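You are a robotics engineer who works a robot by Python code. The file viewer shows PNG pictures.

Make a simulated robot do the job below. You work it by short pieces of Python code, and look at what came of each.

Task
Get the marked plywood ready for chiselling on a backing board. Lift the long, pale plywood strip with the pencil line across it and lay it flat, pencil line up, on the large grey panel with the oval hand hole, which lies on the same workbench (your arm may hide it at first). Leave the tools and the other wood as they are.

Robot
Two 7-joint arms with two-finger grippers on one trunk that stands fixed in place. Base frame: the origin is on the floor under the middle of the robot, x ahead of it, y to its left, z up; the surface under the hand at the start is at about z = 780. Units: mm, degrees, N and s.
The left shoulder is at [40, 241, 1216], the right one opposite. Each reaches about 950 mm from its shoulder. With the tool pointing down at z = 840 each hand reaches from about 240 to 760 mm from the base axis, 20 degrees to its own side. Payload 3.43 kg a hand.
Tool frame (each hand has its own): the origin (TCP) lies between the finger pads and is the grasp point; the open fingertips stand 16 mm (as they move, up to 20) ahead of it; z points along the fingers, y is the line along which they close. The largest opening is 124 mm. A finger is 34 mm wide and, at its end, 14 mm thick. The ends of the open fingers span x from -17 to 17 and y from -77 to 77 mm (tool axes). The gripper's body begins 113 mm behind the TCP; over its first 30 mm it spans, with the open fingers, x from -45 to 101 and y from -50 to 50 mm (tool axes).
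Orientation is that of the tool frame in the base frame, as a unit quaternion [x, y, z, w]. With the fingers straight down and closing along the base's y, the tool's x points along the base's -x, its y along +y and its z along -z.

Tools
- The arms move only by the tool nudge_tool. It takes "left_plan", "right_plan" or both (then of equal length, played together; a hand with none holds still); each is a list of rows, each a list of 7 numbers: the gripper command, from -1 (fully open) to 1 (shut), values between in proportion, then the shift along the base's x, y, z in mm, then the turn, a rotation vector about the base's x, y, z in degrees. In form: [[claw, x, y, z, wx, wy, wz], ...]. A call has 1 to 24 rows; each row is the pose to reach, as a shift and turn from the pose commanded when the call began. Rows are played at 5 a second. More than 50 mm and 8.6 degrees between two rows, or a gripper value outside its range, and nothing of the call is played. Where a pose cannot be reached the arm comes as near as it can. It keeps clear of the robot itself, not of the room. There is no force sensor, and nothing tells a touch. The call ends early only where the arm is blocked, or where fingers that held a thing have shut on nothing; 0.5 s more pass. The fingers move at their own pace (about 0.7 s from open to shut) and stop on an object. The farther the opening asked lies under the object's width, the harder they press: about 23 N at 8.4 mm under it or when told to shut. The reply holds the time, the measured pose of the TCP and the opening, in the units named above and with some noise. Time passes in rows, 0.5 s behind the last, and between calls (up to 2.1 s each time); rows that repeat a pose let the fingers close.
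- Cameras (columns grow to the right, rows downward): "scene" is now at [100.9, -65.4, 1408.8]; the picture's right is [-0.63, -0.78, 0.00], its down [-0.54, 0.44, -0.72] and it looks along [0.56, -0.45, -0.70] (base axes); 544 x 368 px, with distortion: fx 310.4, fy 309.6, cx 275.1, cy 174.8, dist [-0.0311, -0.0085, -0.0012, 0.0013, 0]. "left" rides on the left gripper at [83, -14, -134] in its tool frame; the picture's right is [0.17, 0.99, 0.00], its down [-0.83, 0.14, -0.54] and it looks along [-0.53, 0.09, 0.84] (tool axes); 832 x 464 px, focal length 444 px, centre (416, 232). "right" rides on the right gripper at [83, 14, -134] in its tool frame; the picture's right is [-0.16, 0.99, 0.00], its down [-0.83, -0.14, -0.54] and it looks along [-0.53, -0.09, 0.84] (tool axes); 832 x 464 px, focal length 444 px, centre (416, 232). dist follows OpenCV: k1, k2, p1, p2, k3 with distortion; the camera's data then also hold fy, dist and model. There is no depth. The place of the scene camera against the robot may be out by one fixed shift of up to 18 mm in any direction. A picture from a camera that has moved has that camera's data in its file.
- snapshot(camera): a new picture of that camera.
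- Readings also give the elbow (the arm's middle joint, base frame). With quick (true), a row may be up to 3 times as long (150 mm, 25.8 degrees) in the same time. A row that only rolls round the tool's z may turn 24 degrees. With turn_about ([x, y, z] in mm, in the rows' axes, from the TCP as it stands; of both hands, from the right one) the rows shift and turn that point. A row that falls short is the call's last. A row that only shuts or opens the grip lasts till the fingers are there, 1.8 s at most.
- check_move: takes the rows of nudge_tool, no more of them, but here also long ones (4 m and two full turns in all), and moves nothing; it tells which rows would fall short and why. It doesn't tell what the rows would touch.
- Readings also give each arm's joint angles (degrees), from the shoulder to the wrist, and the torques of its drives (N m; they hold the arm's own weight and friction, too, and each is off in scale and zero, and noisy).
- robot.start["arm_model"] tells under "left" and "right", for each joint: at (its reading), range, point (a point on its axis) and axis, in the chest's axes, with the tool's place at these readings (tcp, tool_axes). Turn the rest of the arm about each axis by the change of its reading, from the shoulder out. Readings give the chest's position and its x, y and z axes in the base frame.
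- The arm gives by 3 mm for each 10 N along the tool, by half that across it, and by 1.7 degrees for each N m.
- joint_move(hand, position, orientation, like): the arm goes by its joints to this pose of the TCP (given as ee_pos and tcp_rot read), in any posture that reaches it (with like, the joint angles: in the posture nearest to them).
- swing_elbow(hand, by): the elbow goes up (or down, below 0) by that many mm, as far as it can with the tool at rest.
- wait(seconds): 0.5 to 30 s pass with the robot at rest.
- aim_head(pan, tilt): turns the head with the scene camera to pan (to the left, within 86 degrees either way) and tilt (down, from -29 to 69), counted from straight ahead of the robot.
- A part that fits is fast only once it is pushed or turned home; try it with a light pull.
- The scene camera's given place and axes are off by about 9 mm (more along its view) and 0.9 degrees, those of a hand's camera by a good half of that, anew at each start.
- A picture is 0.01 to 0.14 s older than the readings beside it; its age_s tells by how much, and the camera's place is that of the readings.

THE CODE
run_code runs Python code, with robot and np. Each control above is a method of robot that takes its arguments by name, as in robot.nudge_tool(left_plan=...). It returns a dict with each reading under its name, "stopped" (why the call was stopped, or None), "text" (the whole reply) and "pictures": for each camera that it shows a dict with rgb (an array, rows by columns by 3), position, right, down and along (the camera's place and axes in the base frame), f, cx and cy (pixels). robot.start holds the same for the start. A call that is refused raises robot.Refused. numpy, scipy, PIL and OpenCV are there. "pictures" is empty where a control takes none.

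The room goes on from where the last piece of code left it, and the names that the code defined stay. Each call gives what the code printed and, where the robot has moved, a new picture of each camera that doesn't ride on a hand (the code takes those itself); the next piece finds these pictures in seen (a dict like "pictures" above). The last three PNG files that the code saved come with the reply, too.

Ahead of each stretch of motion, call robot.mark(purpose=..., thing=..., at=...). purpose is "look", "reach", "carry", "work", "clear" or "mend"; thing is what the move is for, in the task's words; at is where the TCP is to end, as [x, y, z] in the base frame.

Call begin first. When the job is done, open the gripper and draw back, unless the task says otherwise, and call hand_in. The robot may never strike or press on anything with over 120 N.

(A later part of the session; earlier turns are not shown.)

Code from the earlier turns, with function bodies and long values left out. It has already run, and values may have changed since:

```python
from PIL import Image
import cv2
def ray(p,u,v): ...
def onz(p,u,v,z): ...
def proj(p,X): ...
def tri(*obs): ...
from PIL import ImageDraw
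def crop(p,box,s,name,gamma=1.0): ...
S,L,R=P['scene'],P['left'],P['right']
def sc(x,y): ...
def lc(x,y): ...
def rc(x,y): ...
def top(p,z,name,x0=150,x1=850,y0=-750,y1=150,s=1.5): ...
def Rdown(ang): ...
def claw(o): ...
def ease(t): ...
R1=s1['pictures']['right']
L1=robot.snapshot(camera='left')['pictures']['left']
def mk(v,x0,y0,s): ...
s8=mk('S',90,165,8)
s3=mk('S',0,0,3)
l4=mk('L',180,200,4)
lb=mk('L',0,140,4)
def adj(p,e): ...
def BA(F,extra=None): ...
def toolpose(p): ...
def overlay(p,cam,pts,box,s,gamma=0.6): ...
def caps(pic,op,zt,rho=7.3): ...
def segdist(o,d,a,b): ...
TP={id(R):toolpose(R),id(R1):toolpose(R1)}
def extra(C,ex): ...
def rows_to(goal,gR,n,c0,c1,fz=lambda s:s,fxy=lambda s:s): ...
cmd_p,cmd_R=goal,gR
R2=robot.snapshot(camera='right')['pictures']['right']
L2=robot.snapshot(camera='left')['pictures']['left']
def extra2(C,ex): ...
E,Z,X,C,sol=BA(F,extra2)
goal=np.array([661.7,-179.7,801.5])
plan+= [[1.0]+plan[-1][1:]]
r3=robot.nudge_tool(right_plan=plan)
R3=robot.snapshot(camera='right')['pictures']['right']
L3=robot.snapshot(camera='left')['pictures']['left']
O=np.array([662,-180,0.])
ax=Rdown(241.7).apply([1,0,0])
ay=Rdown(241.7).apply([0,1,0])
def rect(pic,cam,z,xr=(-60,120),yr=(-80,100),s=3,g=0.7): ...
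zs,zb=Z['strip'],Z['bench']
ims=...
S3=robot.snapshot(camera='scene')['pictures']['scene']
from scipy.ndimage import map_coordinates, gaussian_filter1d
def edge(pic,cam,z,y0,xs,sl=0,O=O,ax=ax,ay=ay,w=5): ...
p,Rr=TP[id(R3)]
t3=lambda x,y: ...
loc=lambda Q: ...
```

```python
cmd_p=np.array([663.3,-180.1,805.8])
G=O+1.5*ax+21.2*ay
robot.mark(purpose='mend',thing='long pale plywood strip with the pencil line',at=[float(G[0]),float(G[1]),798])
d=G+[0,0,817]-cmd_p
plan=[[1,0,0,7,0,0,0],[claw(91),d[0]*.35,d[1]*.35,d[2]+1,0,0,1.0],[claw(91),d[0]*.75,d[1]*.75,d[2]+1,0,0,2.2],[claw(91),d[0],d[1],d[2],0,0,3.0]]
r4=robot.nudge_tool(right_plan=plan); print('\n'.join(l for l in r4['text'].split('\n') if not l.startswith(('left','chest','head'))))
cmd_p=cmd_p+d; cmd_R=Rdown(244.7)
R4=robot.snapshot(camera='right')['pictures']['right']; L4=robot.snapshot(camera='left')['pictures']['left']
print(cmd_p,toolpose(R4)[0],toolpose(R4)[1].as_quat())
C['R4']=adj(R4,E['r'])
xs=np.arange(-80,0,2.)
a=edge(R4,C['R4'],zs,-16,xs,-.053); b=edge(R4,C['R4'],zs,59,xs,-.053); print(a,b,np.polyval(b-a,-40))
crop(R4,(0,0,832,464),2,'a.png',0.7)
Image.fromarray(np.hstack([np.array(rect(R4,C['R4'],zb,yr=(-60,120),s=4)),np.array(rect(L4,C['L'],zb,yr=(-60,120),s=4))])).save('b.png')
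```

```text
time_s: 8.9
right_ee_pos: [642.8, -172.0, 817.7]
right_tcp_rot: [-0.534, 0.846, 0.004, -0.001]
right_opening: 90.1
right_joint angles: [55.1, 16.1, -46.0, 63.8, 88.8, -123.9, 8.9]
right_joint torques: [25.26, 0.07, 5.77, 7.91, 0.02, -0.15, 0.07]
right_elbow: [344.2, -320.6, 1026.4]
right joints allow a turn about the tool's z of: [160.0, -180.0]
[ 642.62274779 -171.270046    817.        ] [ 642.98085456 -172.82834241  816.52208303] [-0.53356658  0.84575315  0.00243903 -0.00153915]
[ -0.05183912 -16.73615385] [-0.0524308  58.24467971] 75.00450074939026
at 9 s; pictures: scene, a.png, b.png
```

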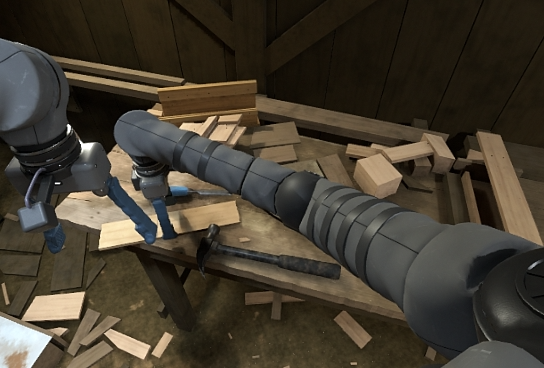

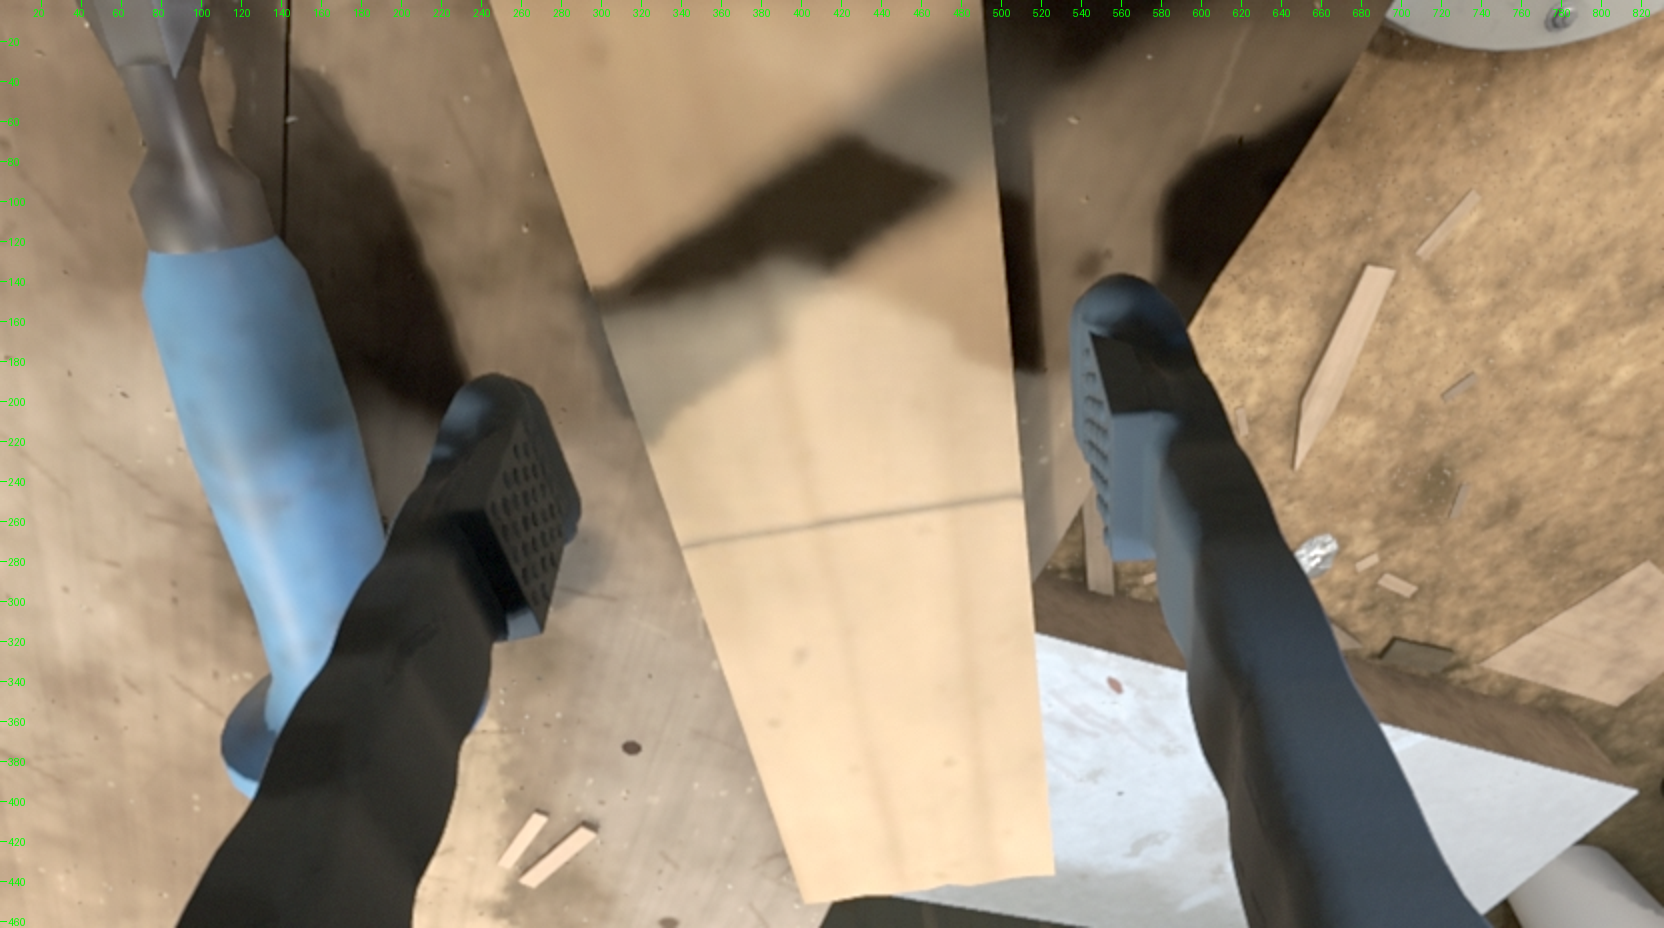

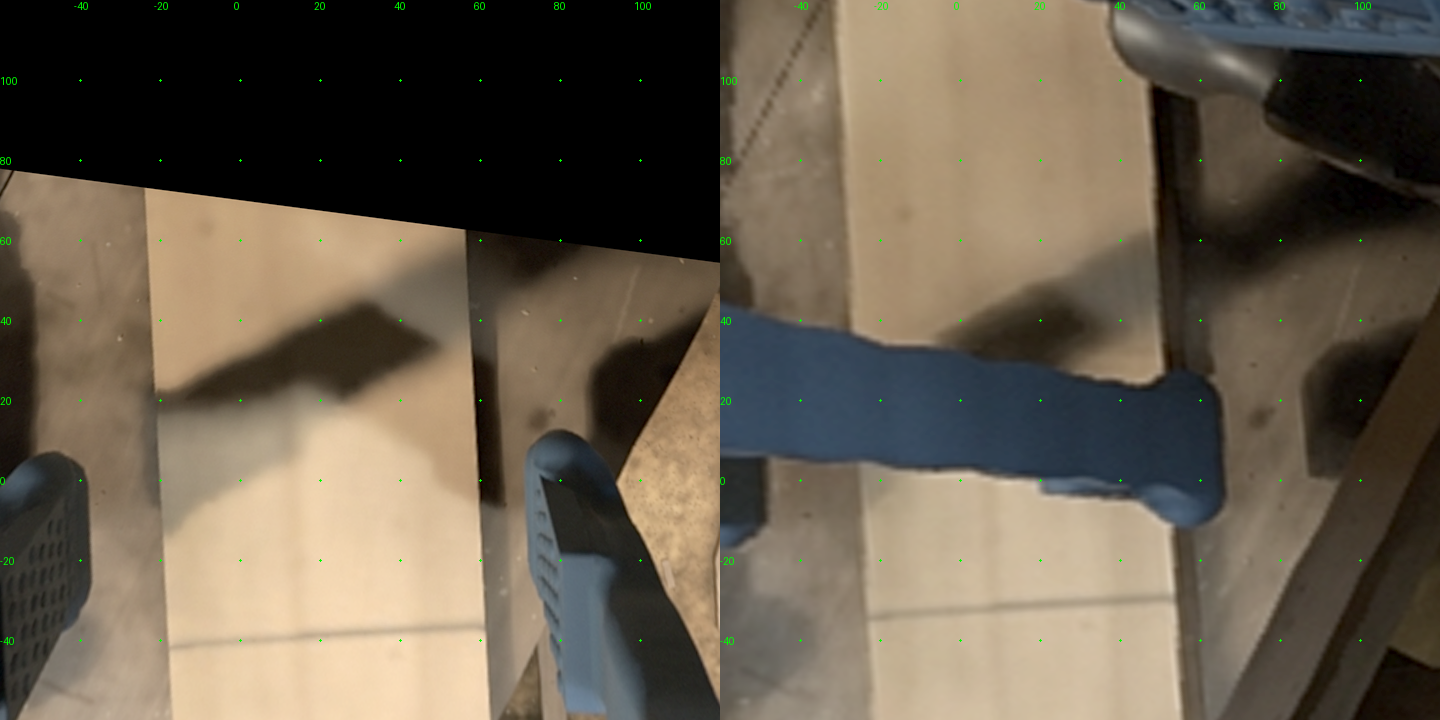

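```python
def brief(r): print('\n'.join(l for l in r['text'].split('\n') if not l.startswith(('left','chest','head'))))
goal=cmd_p.copy(); goal[2]=797.5
dz=goal[2]-cmd_p[2]
plan=[[claw(91),0,0,dz*f,0,0,0] for f in (.4,.75,.93,1)]
r5=robot.nudge_tool(right_plan=plan); brief(r5); cmd_p=goal
R5=robot.snapshot(camera='right')['pictures']['right']; L5=robot.snapshot(camera='left')['pictures']['left']
print(cmd_p,toolpose(R5)[0],toolpose(R5)[1].as_quat())
C['R5']=adj(R5,E['r'])
xs=np.arange(-80,-20,2.)
a=edge(R5,C['R5'],zs,-16,xs,-.053,w=3); b=edge(R5,C['R5'],zs,59,xs,-.053,w=3); print(a,b,np.polyval(b-a,-40))
crop(R5,(0,0,832,464),2,'a.png',0.7);crop(L5,(270,170,440,320),8,'b.png',0.7)
```

```text
time_s: 9.9
right_ee_pos: [642.8, -172.2, 800.2]
right_tcp_rot: [-0.534, 0.846, 0.004, -0.001]
right_opening: 90.1
right_joint angles: [54.2, 15.5, -46.2, 61.9, 86.1, -120.7, 6.2]
right_joint torques: [23.57, 0.08, 4.89, 7.79, -0.08, 0.25, 0.11]
right_elbow: [345.3, -321.1, 1023.9]
right joints allow a turn about the tool's z of: [190.0, -170.0]
[ 642.62274779 -171.270046    797.5       ] [ 642.45903597 -172.4047933   799.67264427] [-0.53304786  0.84607968  0.00196298 -0.00230449]
[ -0.05170412 -16.2989099 ] [-0.04558679 59.55214627] 75.60636323271633
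at 10 s; pictures: scene, a.png, b.png
```

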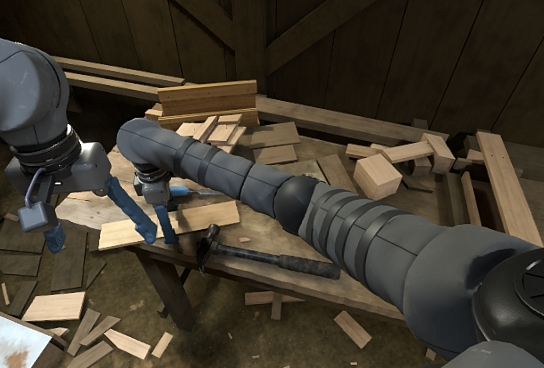

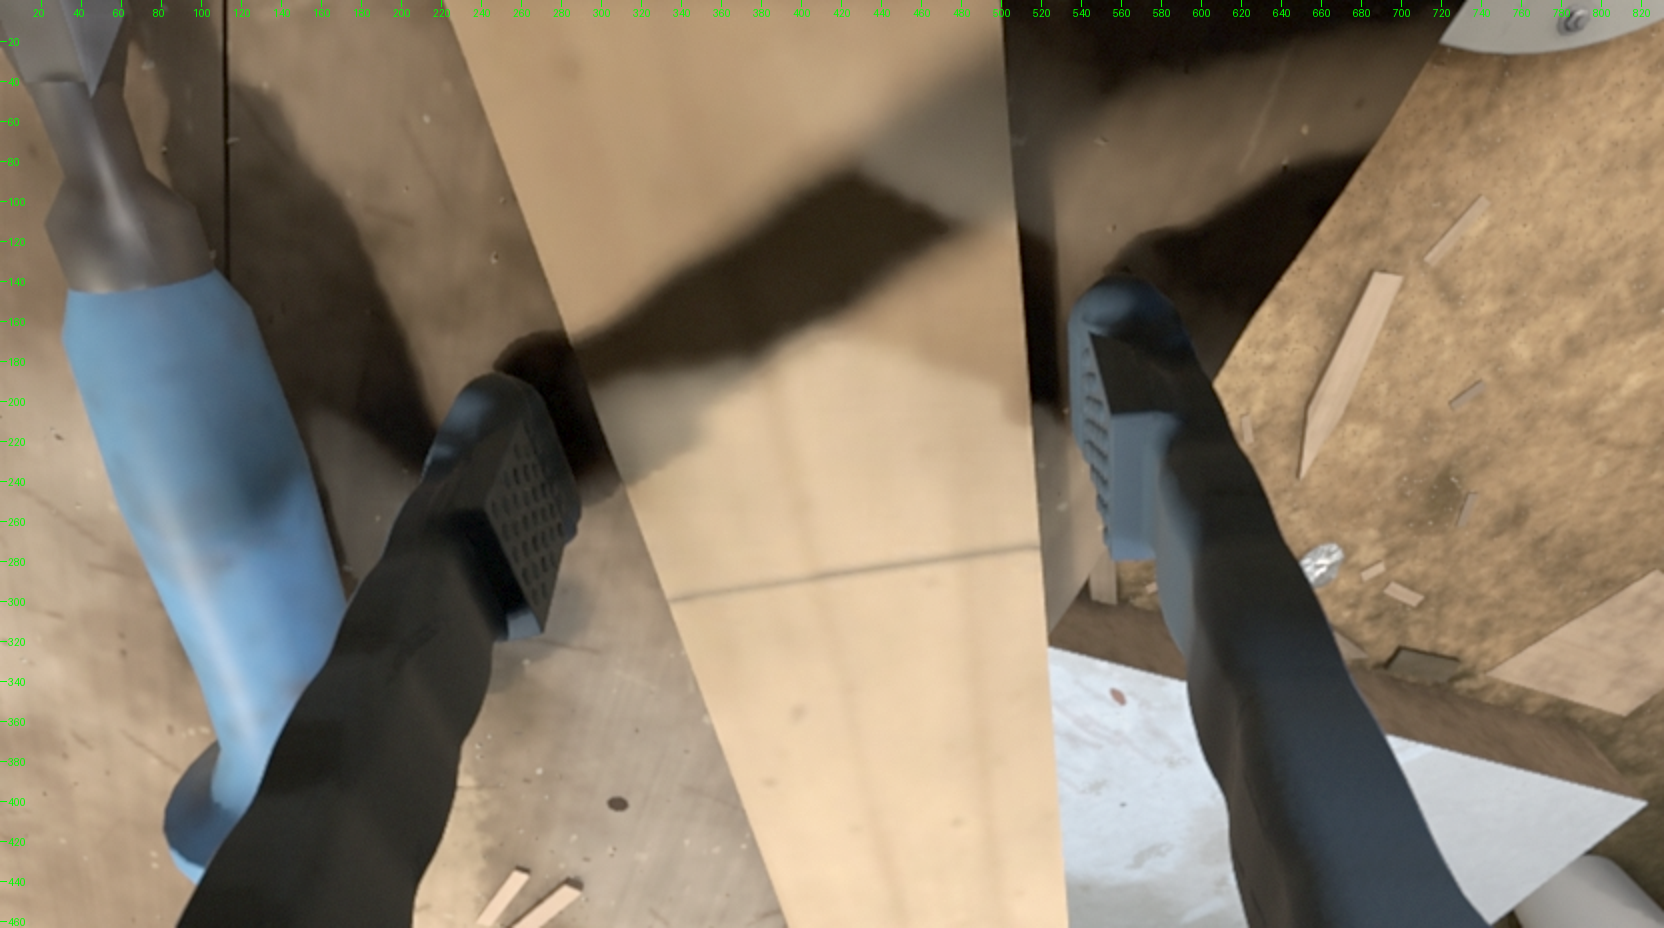

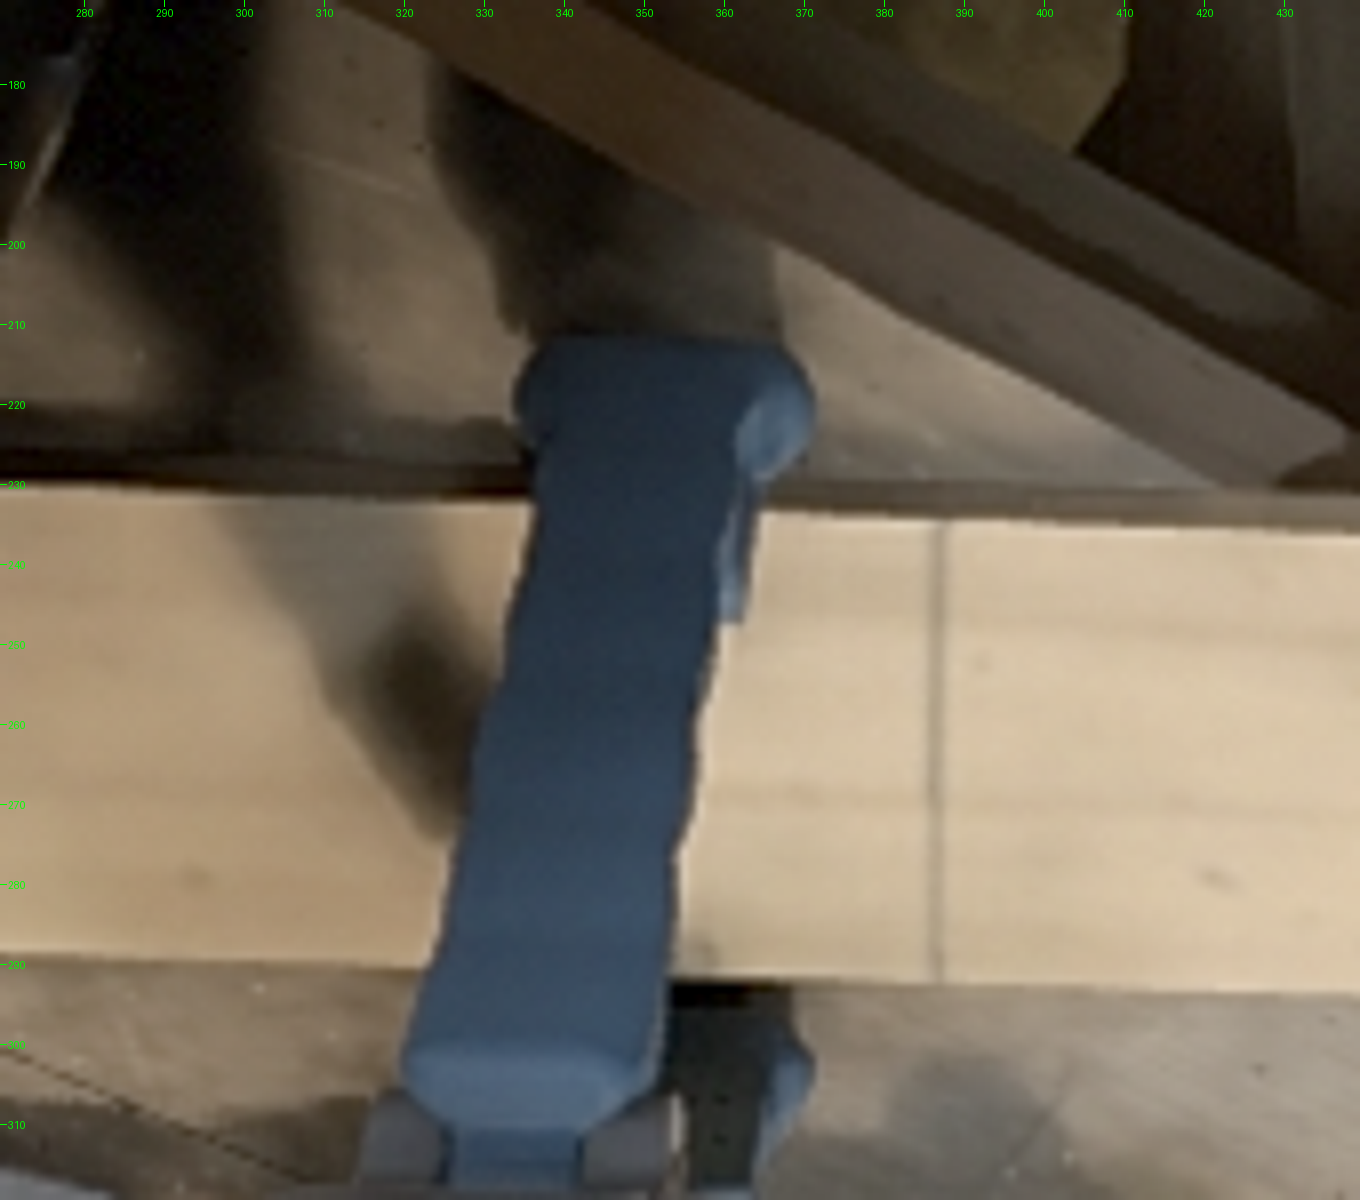

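```python
plan=[[claw(80),0,0,0,0,0,0],[claw(69),0,0,0,0,0,0]]
r6=robot.nudge_tool(right_plan=plan); brief(r6)
R6=robot.snapshot(camera='right')['pictures']['right']; L6=robot.snapshot(camera='left')['pictures']['left']
print(cmd_p,toolpose(R6)[0],toolpose(R6)[1].as_quat())
crop(R6,(0,0,832,464),2,'a.png',0.7);crop(L6,(200,150,540,350),4,'b.png',0.7)
```

```text
time_s: 11.5
right_ee_pos: [642.4, -170.3, 799.8]
right_tcp_rot: [-0.534, 0.845, 0.0, -0.001]
right_opening: 73.1
right_joint angles: [54.2, 15.5, -46.3, 62.1, 85.8, -120.7, 6.3]
right_joint torques: [21.71, -0.73, 4.08, 7.34, 0.31, -0.26, 0.14]
right_elbow: [345.3, -321.1, 1023.9]
right joints allow a turn about the tool's z of: [190.0, -170.0]
[ 642.62274779 -171.270046    797.5       ] [ 642.9062753  -171.86018977  800.75708499] [-0.53371089  0.84566618 -0.00108728 -0.00046982]
at 11 s; pictures: scene, a.png, b.png
```

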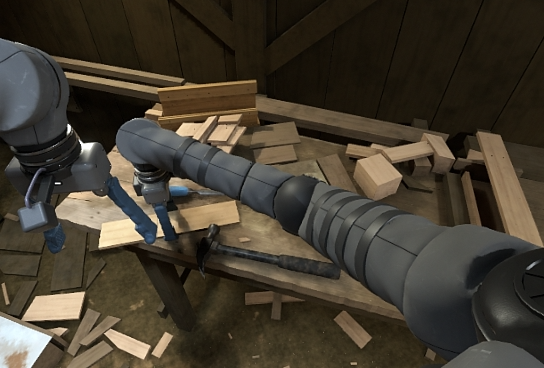

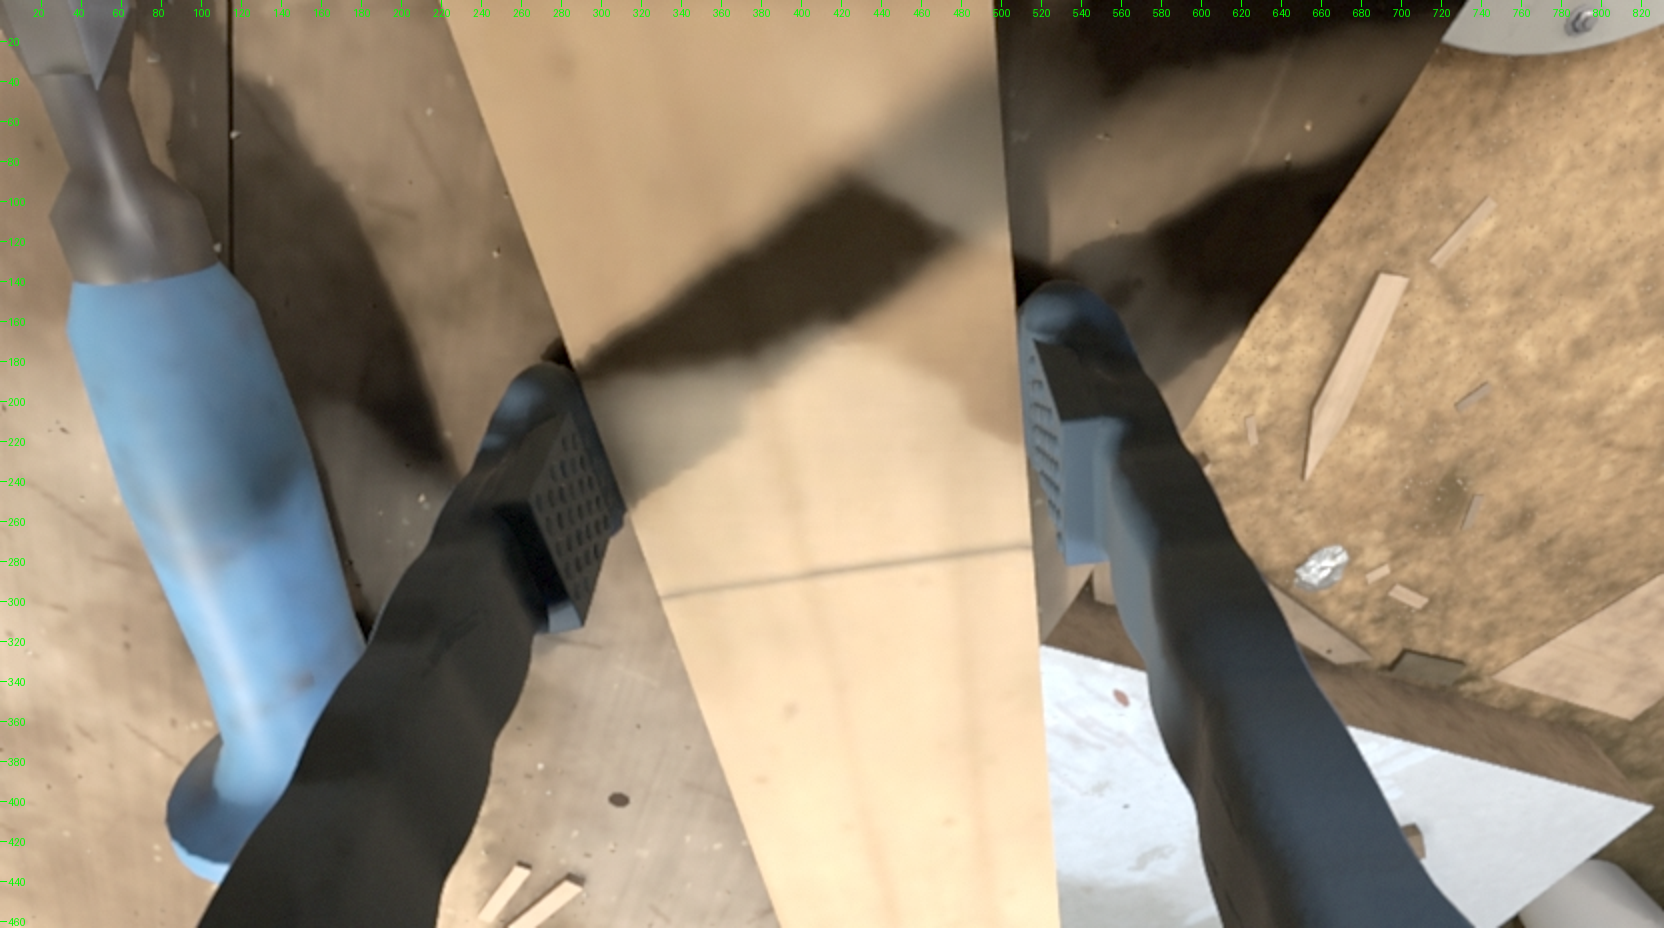

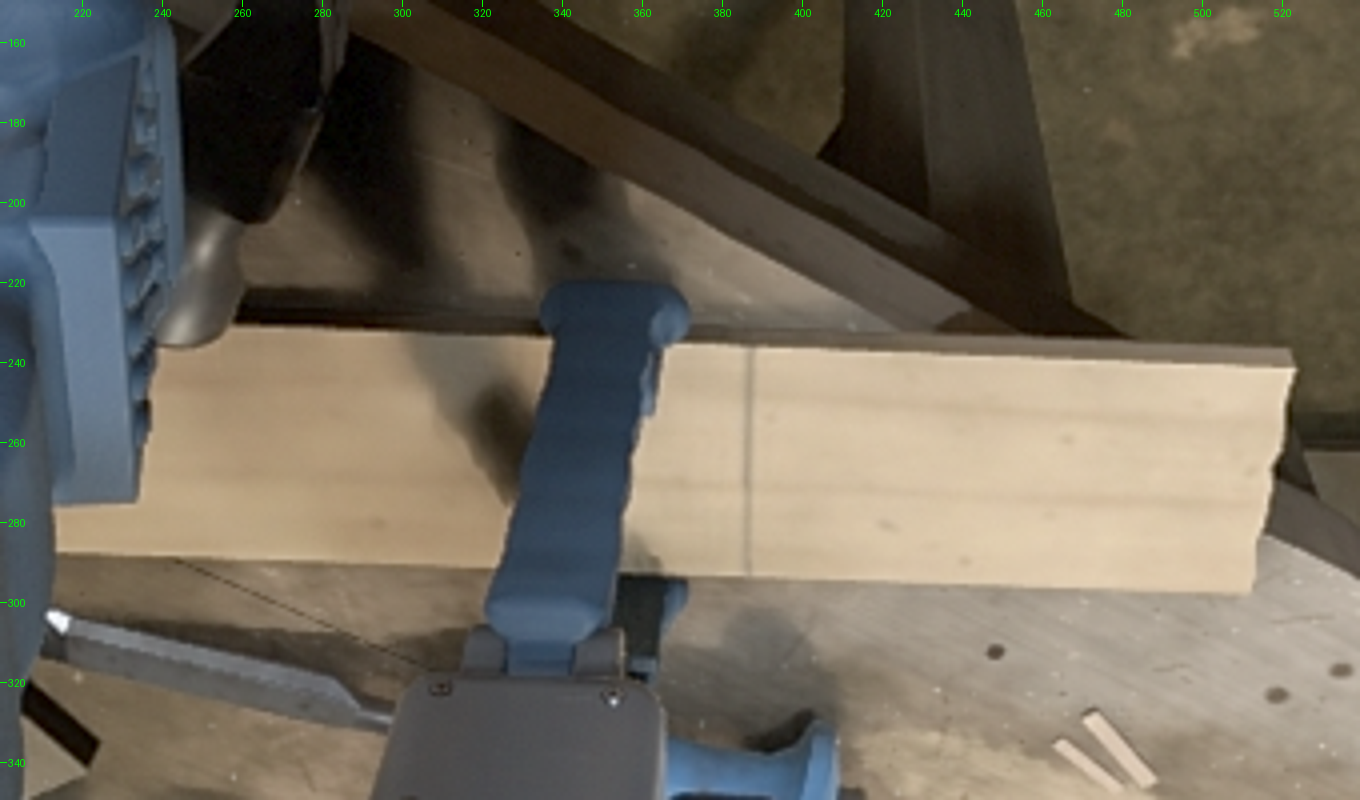

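```python
zp=Z['panel']
T=onz(C['L'],*l4(166,571)[1:],zp); o,d=ray(C['L'],*l4(180,545)[1:]); t=((T-o)[:2]@d[:2])/(d[:2]@d[:2]); print('panel edge height',zp-(o+t*d)[2], (o+t*d-T).round(1))
T=onz(C['L'],*l4(1359,257)[1:],zs); o,d=ray(C['L'],*l4(1353,237)[1:]); t=((T-o)[:2]@d[:2])/(d[:2]@d[:2]); print('strip edge height',zs-(o+t*d)[2])
poly=np.array([onz(C['S'],*s3(*q)[1:],zp)[:2] for q in [(679,541),(708,522),(946,477),(1091,741),(1077,797)]]); print(poly.round(0), X['ptip'],X['p2'],X['p3'])
hole=np.array([onz(C['L'],*lb(*q)[1:],zp)[:2] for q in [(193,636),(222,605),(400,560),(470,570),(517,625),(495,657),(310,707),(235,690)]]); print(hole.round(0))
pc=poly.astype(np.float32); hc=hole.astype(np.float32)
def corners(c,ang):
    Rr=Rdown(ang); return c+Rr.apply([[-171,-37.5,0],[-171,37.5,0],[171,37.5,0],[171,-37.5,0]])[:,:2], c+Rr.apply([[-33,y,0] for y in(-37,0,37)])[:,:2]
for ang in range(160,200,4):
    best=None
    for x in range(440,520,3):
        for y in range(-530,-420,3):
            cs,ln=corners(np.array([x,y]),ang)
            m=min(cv2.pointPolygonTest(pc,tuple(map(float,q)),True) for q in cs); h=min(-cv2.pointPolygonTest(hc,tuple(map(float,q)),True) for q in ln)
            if best is None or m>best[0]: best=(round(m,1),round(h,1),x,y)
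    print(ang,best)
crop(S,(215,140,400,290),8,'a.png',0.7)
```

```text
panel edge height 10.345970134621666 [  0.4   0.3 -10.3]
strip edge height 8.587923363546565
[[ 682. -362.]
 [ 687. -398.]
 [ 589. -625.]
 [ 291. -489.]
 [ 266. -443.]] [ 682.37288786 -362.84720003  793.31658054] [ 686.45554294 -397.92375807  793.28018287] [ 591.93425815 -623.62610764  793.26558942]
[[ 556. -493.]
 [ 551. -477.]
 [ 557. -423.]
 [ 567. -409.]
 [ 586. -411.]
 [ 593. -425.]
 [ 588. -484.]
 [ 575. -498.]]
160 (-10.2, 52.0, 458, -518)
164 (-10.9, 48.1, 461, -509)
168 (-10.3, 47.6, 464, -497)
172 (-10.1, 48.1, 467, -488)
176 (-8.3, 44.9, 473, -476)
180 (-7.8, 42.7, 476, -467)
184 (-4.8, 35.4, 482, -455)
188 (-2.2, 25.0, 488, -446)
192 (-2.4, 15.0, 497, -437)
196 (-8.1, 3.8, 506, -443)
at 11 s; pictures: a.png
```

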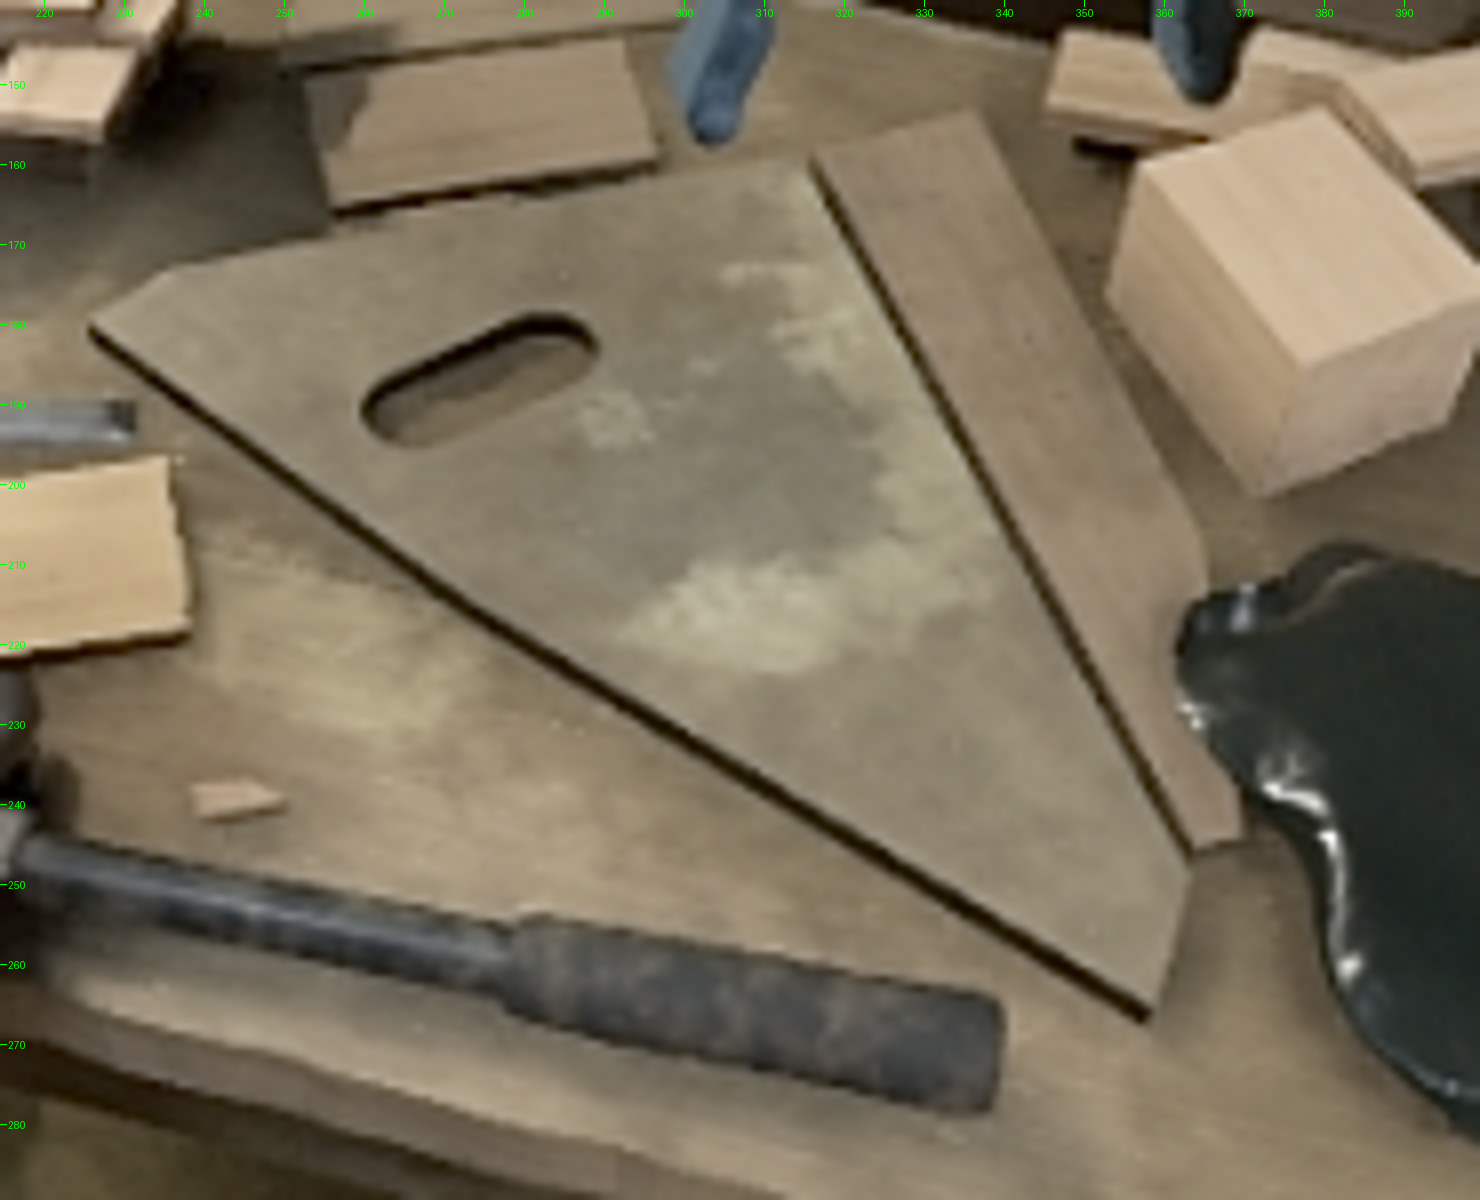

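```python
robot.mark(purpose='carry',thing='long pale plywood strip with the pencil line',at=[476,-453,811])
away=-cmd_R.apply([0,1,0])
plan=[[claw(69),*map(float,(away*a+[0,0,z])),0,0,0] for a,z in [(2,4),(8,8),(13,15),(14,28),(13,45)]]
r7=robot.nudge_tool(right_plan=plan); brief(r7); cmd_p=cmd_p+plan[-1][1:4]
R7=robot.snapshot(camera='right')['pictures']['right']; L7=robot.snapshot(camera='left')['pictures']['left']
print(cmd_p,toolpose(R7)[0],toolpose(R7)[1].as_quat())
crop(R7,(0,0,832,464),2,'a.png',0.7);crop(L7,(0,0,832,464),2,'b.png',0.7)
```

```text
time_s: 13.0
right_ee_pos: [655.6, -178.0, 842.5]
right_tcp_rot: [-0.534, 0.845, 0.0, -0.002]
right_opening: 73.1
right_joint angles: [58.2, 15.5, -45.6, 61.4, 90.9, -126.6, 9.3]
right_joint torques: [27.27, -0.39, 5.82, 8.0, 0.01, -0.15, 0.15]
right_elbow: [356.8, -317.9, 1044.7]
right joints allow a turn about the tool's z of: [160.0, -180.0]
[ 654.37582094 -176.82569822  842.5       ] [ 654.92659801 -177.51480109  843.25233816] [-0.53387634  0.8455573   0.00017558 -0.00298047]
at 13 s; pictures: scene, a.png, b.png
```

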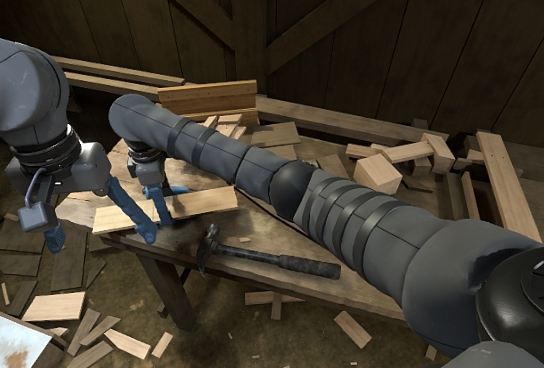

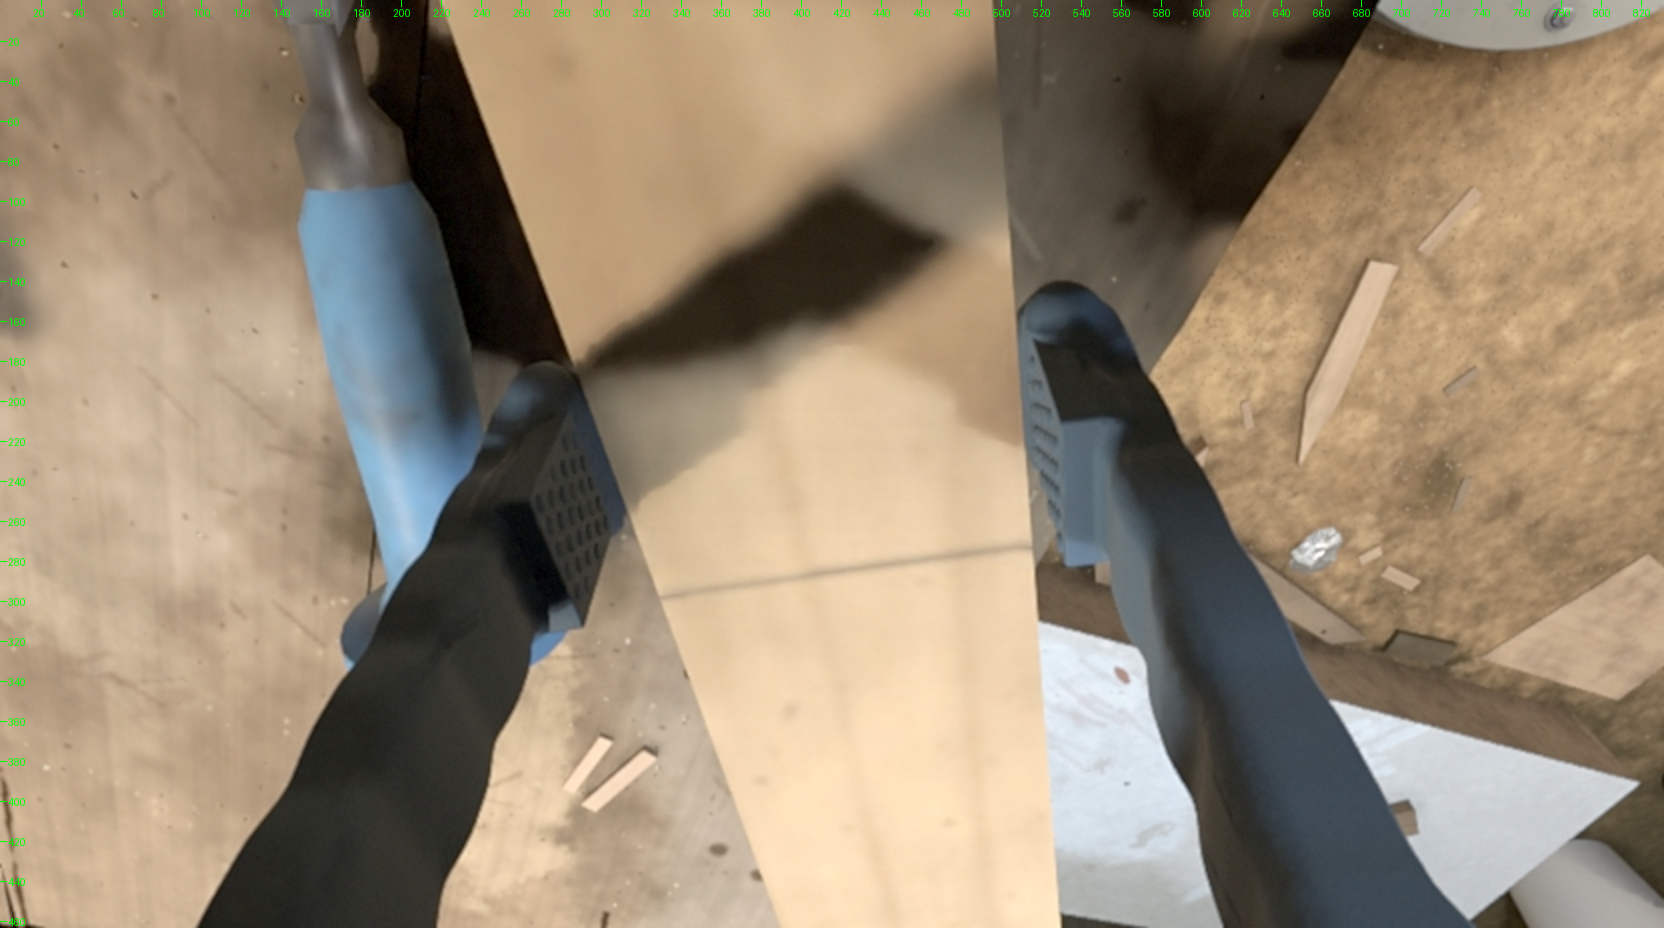

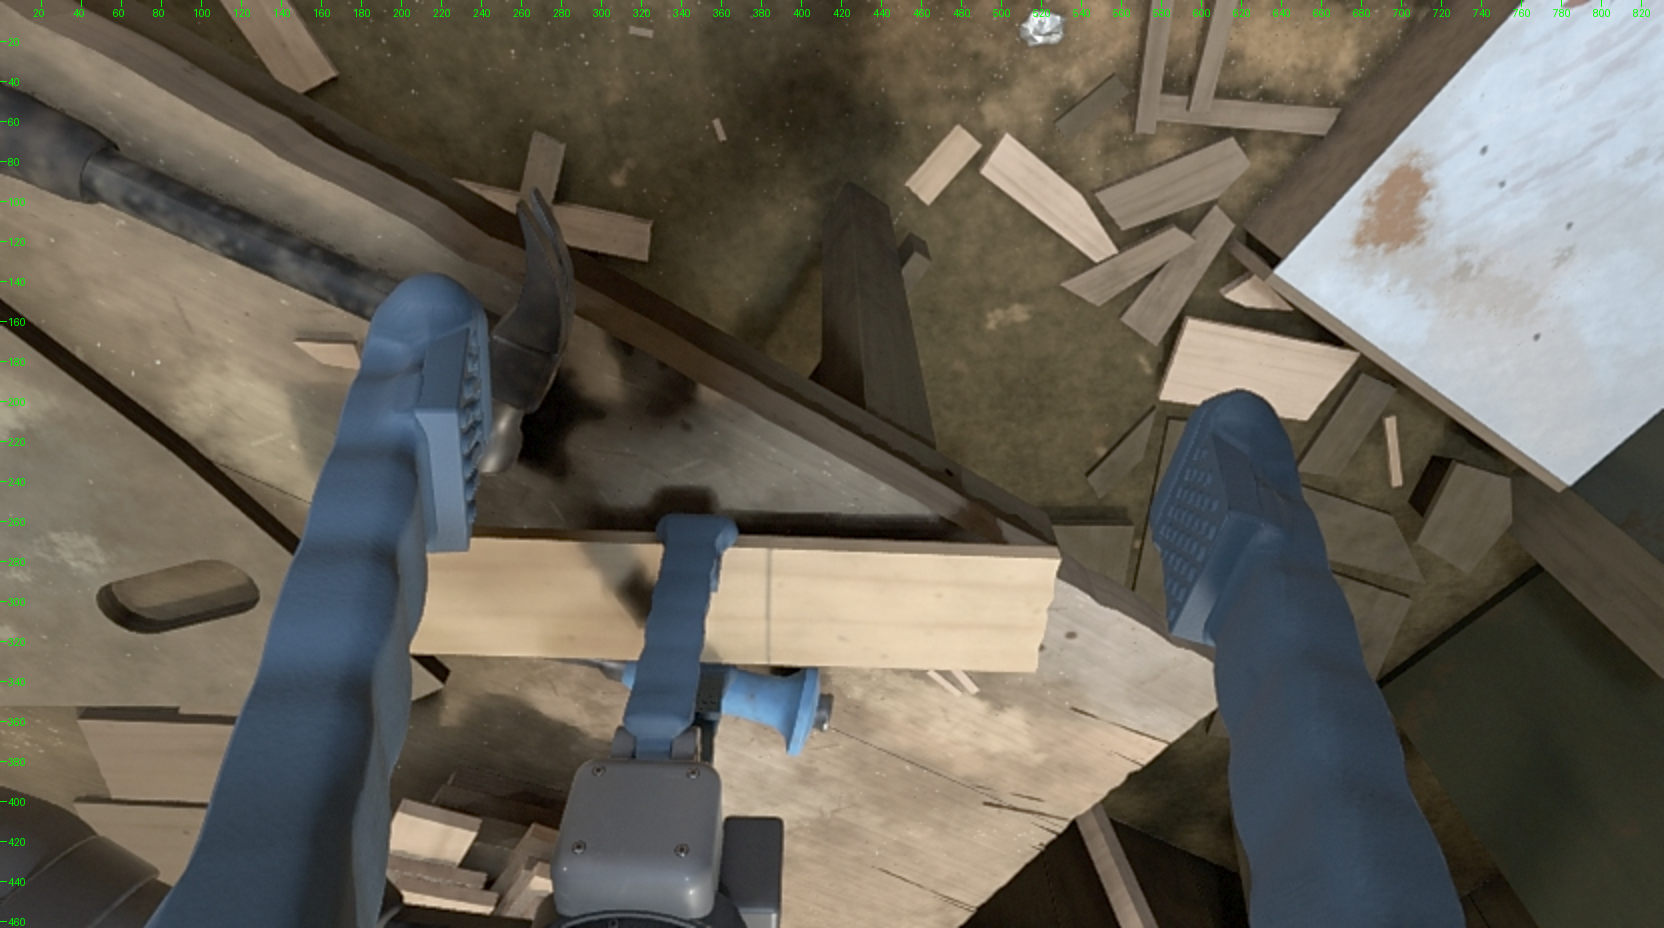

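```python
goal=np.array([475,-454,840.]); gR=Rdown(184)
rv=(gR*cmd_R.inv()).as_rotvec(degrees=True); n=16; plan=[]
for i in range(1,n+1):
    t=i/n; s=3*t*t-2*t**3; d=(goal-cmd_p)*s; d[2]+=42*np.sin(np.pi*t)**0.7 if i<n else 0
    plan.append([claw(69),*map(float,d),*map(float,rv*s)])
    cs,_=corners((cmd_p+d)[:2],244.7+rv[2]*s); print((cmd_p+d).round(0),cs.round(0).tolist())
ck=robot.check_move(right_plan=plan)['text']; print(ck)
if 'every row' in ck:
    r8=robot.nudge_tool(right_plan=plan); brief(r8); cmd_p,cmd_R=goal,gR
    R8=robot.snapshot(camera='right')['pictures']['right']; L8=robot.snapshot(camera='left')['pictures']['left']; S8=robot.snapshot(camera='scene')['pictures']['scene']
    print(toolpose(R8)[0],toolpose(R8)[1].as_quat())
    crop(R8,(0,0,832,464),2,'a.png',0.7);crop(L8,(0,100,300,420),4,'b.png',0.7);crop(S8,(215,140,400,290),8,'c.png',0.7)
```

```text
[ 652. -180.  856.] [[761.0, -43.0], [694.0, -10.0], [544.0, -317.0], [611.0, -350.0]]
[ 647. -189.  864.] [[760.0, -55.0], [694.0, -20.0], [533.0, -322.0], [600.0, -357.0]]
[ 638. -202.  870.] [[758.0, -75.0], [693.0, -36.0], [518.0, -330.0], [582.0, -368.0]]
[ 626. -220.  875.] [[755.0, -101.0], [693.0, -58.0], [498.0, -339.0], [560.0, -382.0]]
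[ 613. -241.  879.] [[750.0, -133.0], [692.0, -85.0], [475.0, -349.0], [533.0, -397.0]]
[ 598. -265.  881.] [[744.0, -169.0], [691.0, -116.0], [451.0, -360.0], [504.0, -413.0]]
[ 581. -290.  883.] [[736.0, -208.0], [688.0, -151.0], [426.0, -371.0], [475.0, -428.0]]
[ 565. -315.  883.] [[727.0, -250.0], [685.0, -188.0], [402.0, -381.0], [445.0, -443.0]]
[ 548. -341.  882.] [[716.0, -292.0], [680.0, -226.0], [380.0, -390.0], [416.0, -456.0]]
[ 532. -366.  881.] [[704.0, -333.0], [674.0, -264.0], [360.0, -399.0], [389.0, -468.0]]
[ 517. -390.  877.] [[691.0, -372.0], [668.0, -301.0], [342.0, -407.0], [366.0, -478.0]]
[ 503. -411.  873.] [[678.0, -407.0], [661.0, -334.0], [328.0, -414.0], [345.0, -487.0]]
[ 492. -428.  868.] [[666.0, -437.0], [654.0, -363.0], [317.0, -420.0], [329.0, -494.0]]
[ 483. -442.  862.] [[657.0, -460.0], [648.0, -385.0], [309.0, -425.0], [317.0, -499.0]]
[ 477. -451.  853.] [[651.0, -474.0], [644.0, -400.0], [304.0, -427.0], [310.0, -502.0]]
[ 475. -454.  840.] [[648.0, -479.0], [643.0, -405.0], [302.0, -429.0], [307.0, -503.0]]
every row is in reach
time_s: 16.8
right_ee_pos: [476.2, -454.2, 840.3]
right_tcp_rot: [-0.034, 0.999, 0.004, 0.002]
right_opening: 73.1
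right_joint angles: [32.0, 63.1, -34.6, 98.9, 106.0, -114.6, 57.1]
right_joint torques: [15.19, 11.83, 9.5, 5.84, -0.13, 0.05, 0.16]
right_elbow: [158.1, -558.8, 1078.2]
right joints allow a turn about the tool's z of: [110.0, -240.0]
[ 474.61414127 -455.89694897  840.13697178] [-0.03370842  0.99942635  0.00327164  0.0000399 ]
at 17 s; pictures: scene, a.png, b.png, c.png
```

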